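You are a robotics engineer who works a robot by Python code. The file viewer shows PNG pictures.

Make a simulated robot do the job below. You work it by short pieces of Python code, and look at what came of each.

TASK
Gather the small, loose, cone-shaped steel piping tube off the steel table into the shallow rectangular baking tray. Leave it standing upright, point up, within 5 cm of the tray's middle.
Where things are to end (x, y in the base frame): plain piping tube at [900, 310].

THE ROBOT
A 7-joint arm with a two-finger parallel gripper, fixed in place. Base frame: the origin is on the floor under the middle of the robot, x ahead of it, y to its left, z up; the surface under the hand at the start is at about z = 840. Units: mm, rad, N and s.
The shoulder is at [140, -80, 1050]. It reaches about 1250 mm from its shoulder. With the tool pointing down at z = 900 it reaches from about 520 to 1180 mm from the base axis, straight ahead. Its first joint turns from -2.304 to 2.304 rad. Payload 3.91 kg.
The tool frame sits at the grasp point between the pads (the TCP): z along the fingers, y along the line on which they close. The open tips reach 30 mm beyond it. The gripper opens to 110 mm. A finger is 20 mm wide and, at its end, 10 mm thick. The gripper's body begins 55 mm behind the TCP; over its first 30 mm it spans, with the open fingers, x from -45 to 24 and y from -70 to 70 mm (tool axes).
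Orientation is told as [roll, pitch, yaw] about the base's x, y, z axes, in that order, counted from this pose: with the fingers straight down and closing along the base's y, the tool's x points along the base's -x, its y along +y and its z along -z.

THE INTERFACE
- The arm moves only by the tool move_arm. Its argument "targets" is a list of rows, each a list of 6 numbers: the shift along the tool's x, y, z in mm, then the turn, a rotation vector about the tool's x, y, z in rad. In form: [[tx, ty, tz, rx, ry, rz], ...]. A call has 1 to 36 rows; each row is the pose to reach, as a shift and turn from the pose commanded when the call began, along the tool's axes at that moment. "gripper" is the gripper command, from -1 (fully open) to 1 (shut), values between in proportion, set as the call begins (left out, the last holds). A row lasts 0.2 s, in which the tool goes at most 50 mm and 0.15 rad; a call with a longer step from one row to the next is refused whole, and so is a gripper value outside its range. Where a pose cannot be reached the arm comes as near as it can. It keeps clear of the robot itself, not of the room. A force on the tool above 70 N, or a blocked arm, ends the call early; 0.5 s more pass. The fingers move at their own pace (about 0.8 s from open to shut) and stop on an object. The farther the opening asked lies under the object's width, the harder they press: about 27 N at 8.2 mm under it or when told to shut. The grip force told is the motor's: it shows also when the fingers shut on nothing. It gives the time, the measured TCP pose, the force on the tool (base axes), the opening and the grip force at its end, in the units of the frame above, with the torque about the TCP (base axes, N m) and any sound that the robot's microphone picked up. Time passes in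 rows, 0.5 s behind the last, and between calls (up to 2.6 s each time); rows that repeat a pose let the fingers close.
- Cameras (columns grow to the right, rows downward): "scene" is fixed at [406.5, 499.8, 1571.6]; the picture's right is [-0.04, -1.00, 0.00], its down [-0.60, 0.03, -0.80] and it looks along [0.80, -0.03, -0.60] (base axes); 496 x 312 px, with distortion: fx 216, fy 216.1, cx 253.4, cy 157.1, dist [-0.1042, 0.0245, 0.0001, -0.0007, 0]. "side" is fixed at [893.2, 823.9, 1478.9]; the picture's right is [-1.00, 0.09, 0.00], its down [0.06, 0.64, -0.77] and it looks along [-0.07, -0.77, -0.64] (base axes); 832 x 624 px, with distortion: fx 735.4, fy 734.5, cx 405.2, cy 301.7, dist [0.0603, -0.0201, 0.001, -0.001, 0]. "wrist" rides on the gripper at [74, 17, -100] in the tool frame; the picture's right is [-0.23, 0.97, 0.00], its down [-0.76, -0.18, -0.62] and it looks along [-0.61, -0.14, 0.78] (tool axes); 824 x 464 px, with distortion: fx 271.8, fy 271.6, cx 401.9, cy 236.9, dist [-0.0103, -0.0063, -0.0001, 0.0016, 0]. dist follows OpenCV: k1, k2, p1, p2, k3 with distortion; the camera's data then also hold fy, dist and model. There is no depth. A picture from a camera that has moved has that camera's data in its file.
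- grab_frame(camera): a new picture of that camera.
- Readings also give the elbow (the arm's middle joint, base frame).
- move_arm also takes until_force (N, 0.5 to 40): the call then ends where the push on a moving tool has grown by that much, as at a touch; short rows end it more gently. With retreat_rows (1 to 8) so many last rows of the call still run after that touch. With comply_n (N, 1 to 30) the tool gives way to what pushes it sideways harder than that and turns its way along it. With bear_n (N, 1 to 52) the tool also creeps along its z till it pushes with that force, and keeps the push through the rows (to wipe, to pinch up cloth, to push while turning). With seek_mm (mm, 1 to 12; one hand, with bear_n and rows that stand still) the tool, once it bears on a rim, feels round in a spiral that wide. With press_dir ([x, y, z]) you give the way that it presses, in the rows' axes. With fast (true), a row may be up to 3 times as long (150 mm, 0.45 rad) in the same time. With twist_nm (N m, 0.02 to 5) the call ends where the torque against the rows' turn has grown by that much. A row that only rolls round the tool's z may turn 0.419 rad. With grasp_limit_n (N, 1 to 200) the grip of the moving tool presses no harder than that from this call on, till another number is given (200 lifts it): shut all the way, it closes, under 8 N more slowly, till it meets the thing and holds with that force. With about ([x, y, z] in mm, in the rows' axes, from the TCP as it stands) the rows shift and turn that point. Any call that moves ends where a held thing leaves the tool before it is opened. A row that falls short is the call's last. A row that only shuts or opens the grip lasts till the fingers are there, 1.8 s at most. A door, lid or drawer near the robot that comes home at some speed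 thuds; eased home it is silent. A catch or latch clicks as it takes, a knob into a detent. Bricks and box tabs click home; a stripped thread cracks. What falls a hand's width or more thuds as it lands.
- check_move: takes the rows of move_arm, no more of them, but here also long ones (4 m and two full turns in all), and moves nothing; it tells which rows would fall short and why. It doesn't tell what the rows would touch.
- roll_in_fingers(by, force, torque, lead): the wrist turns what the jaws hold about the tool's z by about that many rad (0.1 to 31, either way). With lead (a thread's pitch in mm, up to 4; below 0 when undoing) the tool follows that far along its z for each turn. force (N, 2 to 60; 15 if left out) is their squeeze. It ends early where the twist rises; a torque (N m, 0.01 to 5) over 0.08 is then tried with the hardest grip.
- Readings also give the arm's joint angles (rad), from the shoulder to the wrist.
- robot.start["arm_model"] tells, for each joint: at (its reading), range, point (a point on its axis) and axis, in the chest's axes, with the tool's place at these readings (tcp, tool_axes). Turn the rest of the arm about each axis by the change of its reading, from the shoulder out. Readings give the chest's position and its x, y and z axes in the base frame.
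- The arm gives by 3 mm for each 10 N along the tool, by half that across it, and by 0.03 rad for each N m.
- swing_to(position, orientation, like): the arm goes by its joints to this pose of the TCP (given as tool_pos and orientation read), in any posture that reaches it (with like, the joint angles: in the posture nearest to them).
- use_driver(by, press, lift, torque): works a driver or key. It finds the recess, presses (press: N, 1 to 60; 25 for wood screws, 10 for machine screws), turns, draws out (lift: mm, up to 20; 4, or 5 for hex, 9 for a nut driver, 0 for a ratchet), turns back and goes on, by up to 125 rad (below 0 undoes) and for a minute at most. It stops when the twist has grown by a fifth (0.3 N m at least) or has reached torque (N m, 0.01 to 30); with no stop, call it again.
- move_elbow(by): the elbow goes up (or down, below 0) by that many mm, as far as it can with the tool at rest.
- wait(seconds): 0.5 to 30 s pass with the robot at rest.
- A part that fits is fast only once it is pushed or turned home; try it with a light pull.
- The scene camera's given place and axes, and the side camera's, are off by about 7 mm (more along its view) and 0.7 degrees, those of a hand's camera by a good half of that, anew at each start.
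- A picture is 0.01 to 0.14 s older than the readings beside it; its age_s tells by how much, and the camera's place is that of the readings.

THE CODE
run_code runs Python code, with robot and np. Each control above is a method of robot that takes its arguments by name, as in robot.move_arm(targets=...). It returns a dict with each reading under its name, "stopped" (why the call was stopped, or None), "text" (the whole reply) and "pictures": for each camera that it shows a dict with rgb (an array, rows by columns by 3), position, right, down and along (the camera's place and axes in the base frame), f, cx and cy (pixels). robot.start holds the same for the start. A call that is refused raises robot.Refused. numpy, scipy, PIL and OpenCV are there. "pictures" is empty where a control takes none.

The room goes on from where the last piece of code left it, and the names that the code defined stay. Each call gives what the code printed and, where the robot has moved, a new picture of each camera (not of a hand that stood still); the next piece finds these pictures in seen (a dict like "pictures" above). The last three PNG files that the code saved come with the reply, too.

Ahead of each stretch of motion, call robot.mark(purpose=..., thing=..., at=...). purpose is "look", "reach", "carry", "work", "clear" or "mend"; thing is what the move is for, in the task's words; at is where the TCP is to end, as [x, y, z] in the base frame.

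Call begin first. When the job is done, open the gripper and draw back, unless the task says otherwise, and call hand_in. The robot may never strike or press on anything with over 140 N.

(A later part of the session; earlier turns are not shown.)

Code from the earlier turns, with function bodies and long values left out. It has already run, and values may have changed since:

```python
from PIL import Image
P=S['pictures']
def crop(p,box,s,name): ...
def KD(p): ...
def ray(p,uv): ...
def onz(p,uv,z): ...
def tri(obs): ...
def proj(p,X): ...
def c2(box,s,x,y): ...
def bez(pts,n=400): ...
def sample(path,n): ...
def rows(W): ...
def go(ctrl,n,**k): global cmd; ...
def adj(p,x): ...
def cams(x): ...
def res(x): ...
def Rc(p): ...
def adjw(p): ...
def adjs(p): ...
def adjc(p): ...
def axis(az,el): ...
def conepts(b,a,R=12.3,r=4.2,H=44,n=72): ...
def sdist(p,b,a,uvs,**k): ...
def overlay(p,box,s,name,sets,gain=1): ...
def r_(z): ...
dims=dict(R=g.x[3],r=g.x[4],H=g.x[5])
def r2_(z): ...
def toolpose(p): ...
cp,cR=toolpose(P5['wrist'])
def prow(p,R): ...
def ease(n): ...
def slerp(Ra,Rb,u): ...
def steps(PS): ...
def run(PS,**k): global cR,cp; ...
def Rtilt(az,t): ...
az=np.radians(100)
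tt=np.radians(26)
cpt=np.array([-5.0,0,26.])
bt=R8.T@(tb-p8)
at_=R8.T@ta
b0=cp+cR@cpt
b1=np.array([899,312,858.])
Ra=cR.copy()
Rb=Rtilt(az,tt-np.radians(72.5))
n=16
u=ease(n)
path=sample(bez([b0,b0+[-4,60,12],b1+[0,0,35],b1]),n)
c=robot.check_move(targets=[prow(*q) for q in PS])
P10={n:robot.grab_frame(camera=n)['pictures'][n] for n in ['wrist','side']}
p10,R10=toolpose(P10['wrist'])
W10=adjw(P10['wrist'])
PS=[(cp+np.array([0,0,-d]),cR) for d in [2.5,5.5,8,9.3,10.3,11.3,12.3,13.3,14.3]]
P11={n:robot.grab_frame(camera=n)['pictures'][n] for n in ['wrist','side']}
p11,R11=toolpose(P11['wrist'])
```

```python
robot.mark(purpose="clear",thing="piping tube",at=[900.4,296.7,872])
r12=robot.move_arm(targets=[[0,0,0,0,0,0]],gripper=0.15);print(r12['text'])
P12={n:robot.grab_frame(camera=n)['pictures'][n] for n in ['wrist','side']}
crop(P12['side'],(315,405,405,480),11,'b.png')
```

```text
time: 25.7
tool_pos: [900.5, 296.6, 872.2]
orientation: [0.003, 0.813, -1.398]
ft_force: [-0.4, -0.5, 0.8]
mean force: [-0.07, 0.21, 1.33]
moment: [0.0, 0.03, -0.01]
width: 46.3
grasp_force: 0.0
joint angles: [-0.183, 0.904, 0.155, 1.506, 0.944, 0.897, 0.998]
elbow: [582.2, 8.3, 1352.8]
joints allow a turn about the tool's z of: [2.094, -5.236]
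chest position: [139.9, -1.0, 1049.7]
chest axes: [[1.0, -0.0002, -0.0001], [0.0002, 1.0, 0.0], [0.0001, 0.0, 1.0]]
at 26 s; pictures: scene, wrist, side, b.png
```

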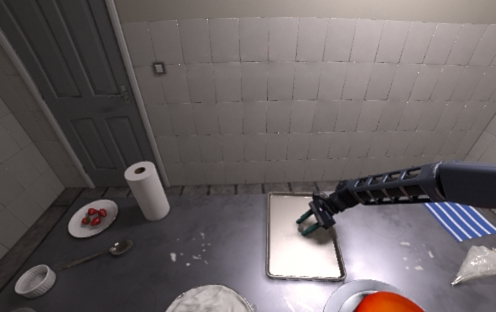

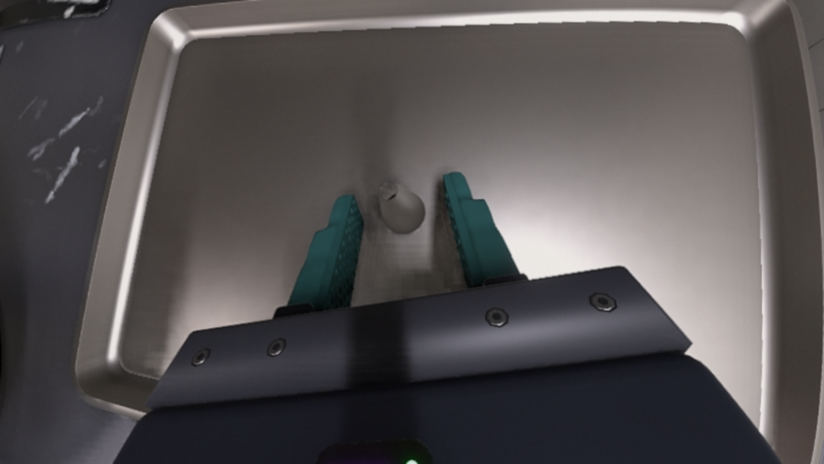

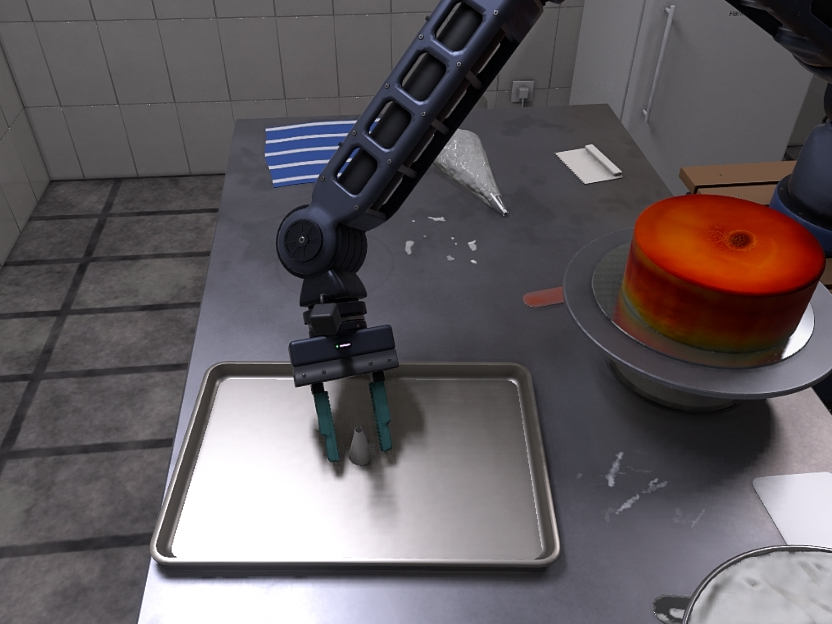

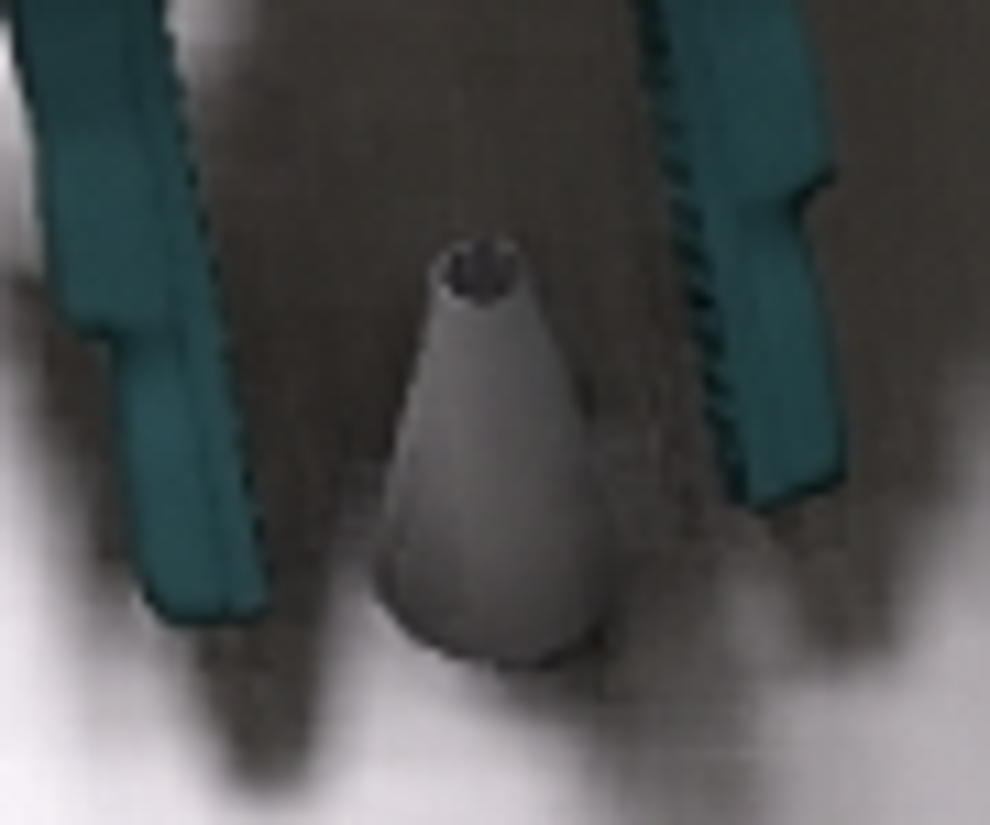

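```python
cp=np.array([901.7,296.8,869.5])
back=-cR[:,2]
end=cp+back*90+np.array([0,0,90.])
path=sample(bez([cp,cp+back*60+[0,0,15],end]),9)
PS=[(p,cR) for p in path];print(steps(PS),end)
robot.mark(purpose="clear",thing="piping tube",at=[float(v) for v in end])
r13=run(PS,gripper=-1.0)
```

```text
(np.float64(28.935003106291884), 0.0) [ 913.   232.5 1021.5]
time: 28.0
tool_pos: [911.1, 232.6, 1024.0]
orientation: [0.002, 0.813, -1.4]
ft_force: [0.5, 0.5, -0.6]
moment: [0.0, 0.02, 0.0]
width: 109.9
grasp_force: 0.0
joint angles: [-0.127, 0.716, 0.115, 1.503, 0.866, 1.079, 1.124]
elbow: [524.8, -24.8, 1426.9]
joints allow a turn about the tool's z of: [1.92, -5.411]
chest position: [139.9, -1.0, 1049.7]
chest axes: [[1.0, -0.0002, -0.0001], [0.0002, 1.0, 0.0], [0.0001, 0.0, 1.0]]
at 28 s; pictures: scene, wrist, side
```

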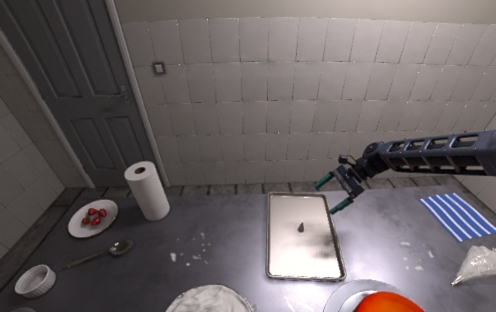

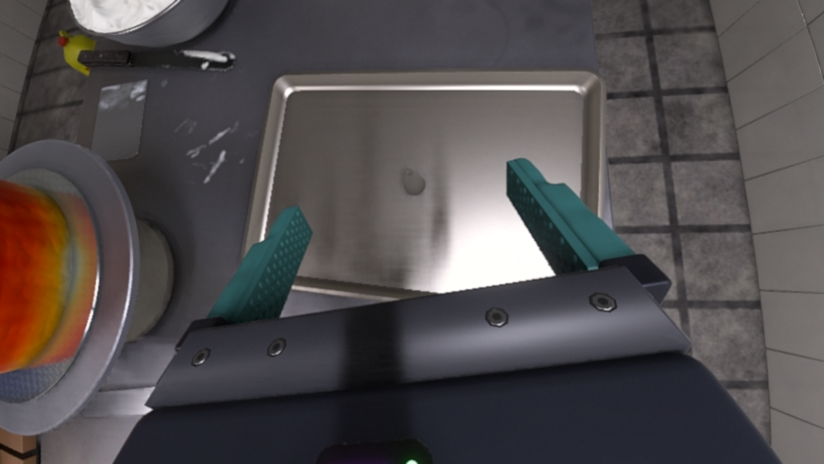

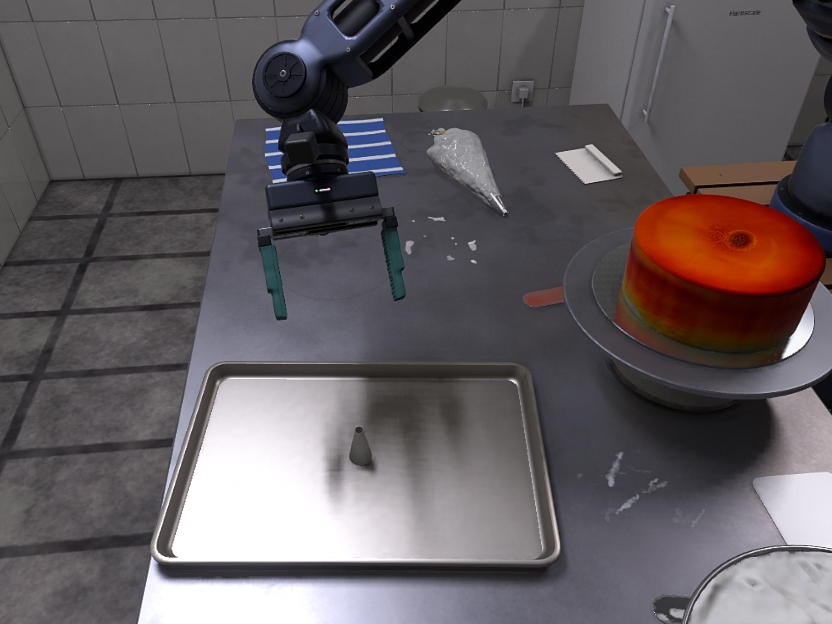

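```python
PF={n:robot.grab_frame(camera=n)['pictures'][n] for n in ['wrist','side','scene']}
SF=adjs(PF['side']);WF=adjw(PF['wrist'])
b=np.array([897.7,310.7,842.3]);up=np.array([0,0,1.])
overlay(SF,(325,410,395,480),12,'a.png',conepts(b,up,**dims),1.2)
u0,v0=proj(WF,b+20*up)[0].astype(int)
overlay(WF,(u0-40,v0-40,u0+40,v0+40),10,'b.png',conepts(b,up,**dims),1.2)
Image.fromarray(np.vstack([P['side']['rgb'][340:590,130:590],PF['side']['rgb'][340:590,130:590]])).resize((920,1000)).save('c.png')
```

```text
at 28 s; pictures: a.png, b.png, c.png
```

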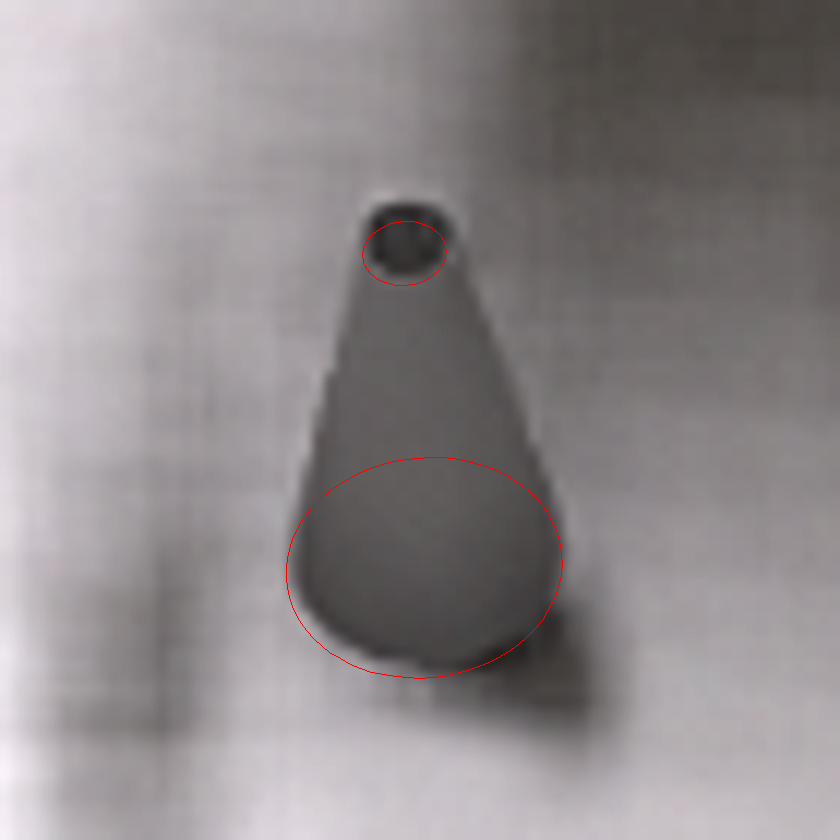

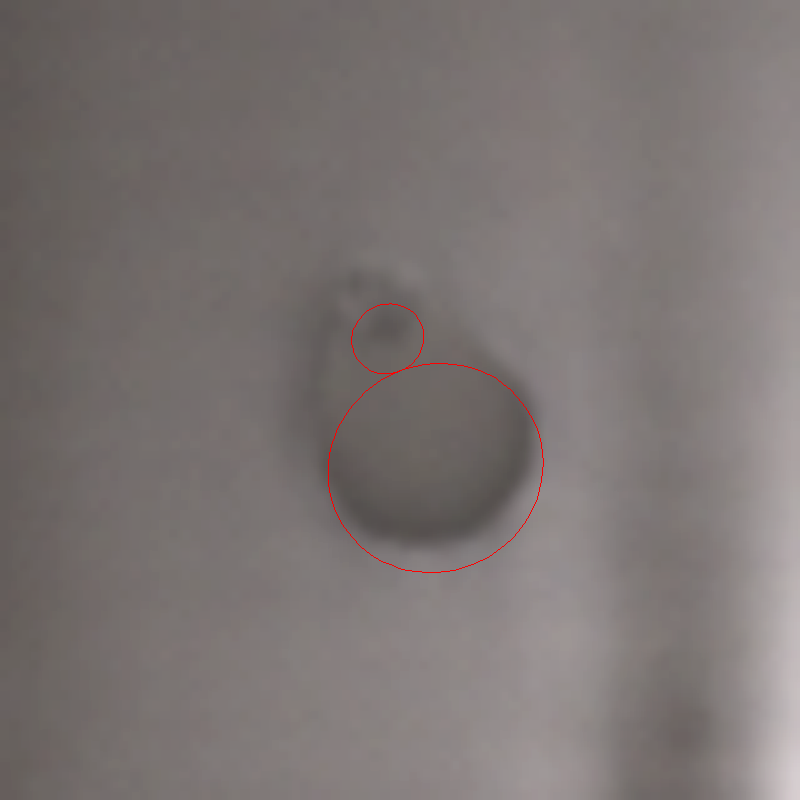

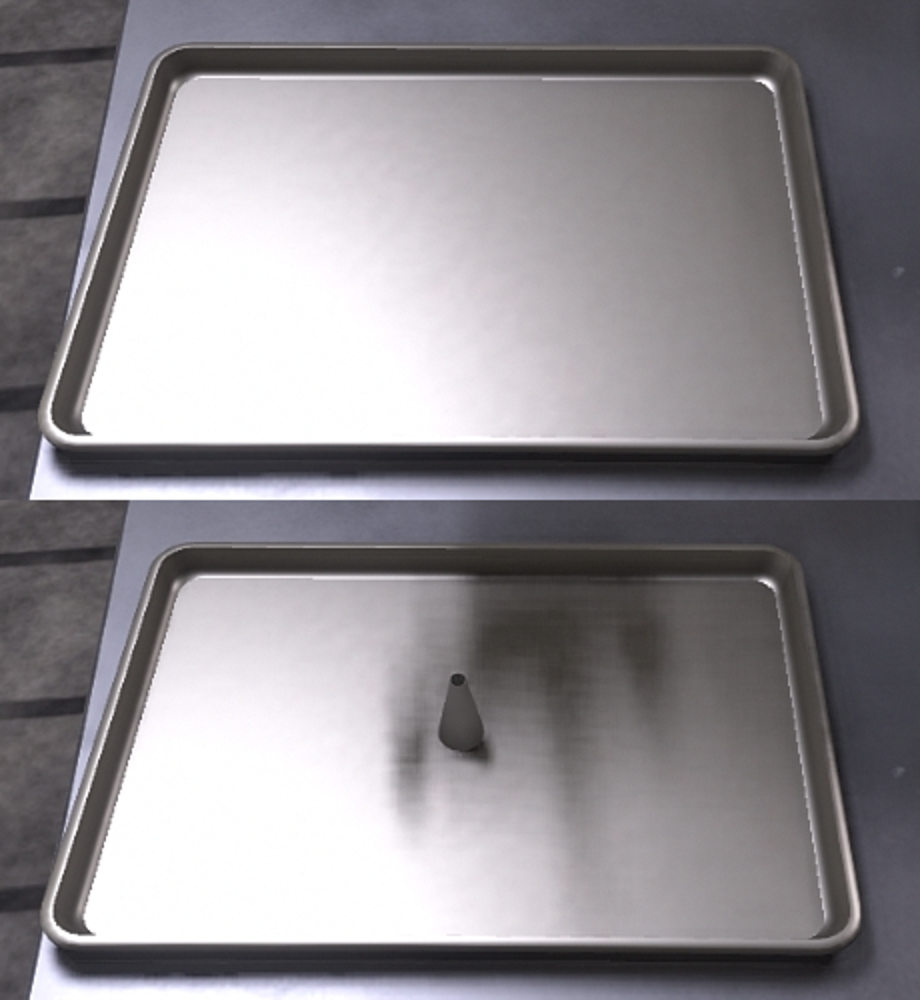

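Request:
hand_in()

```text
Handed in.
```

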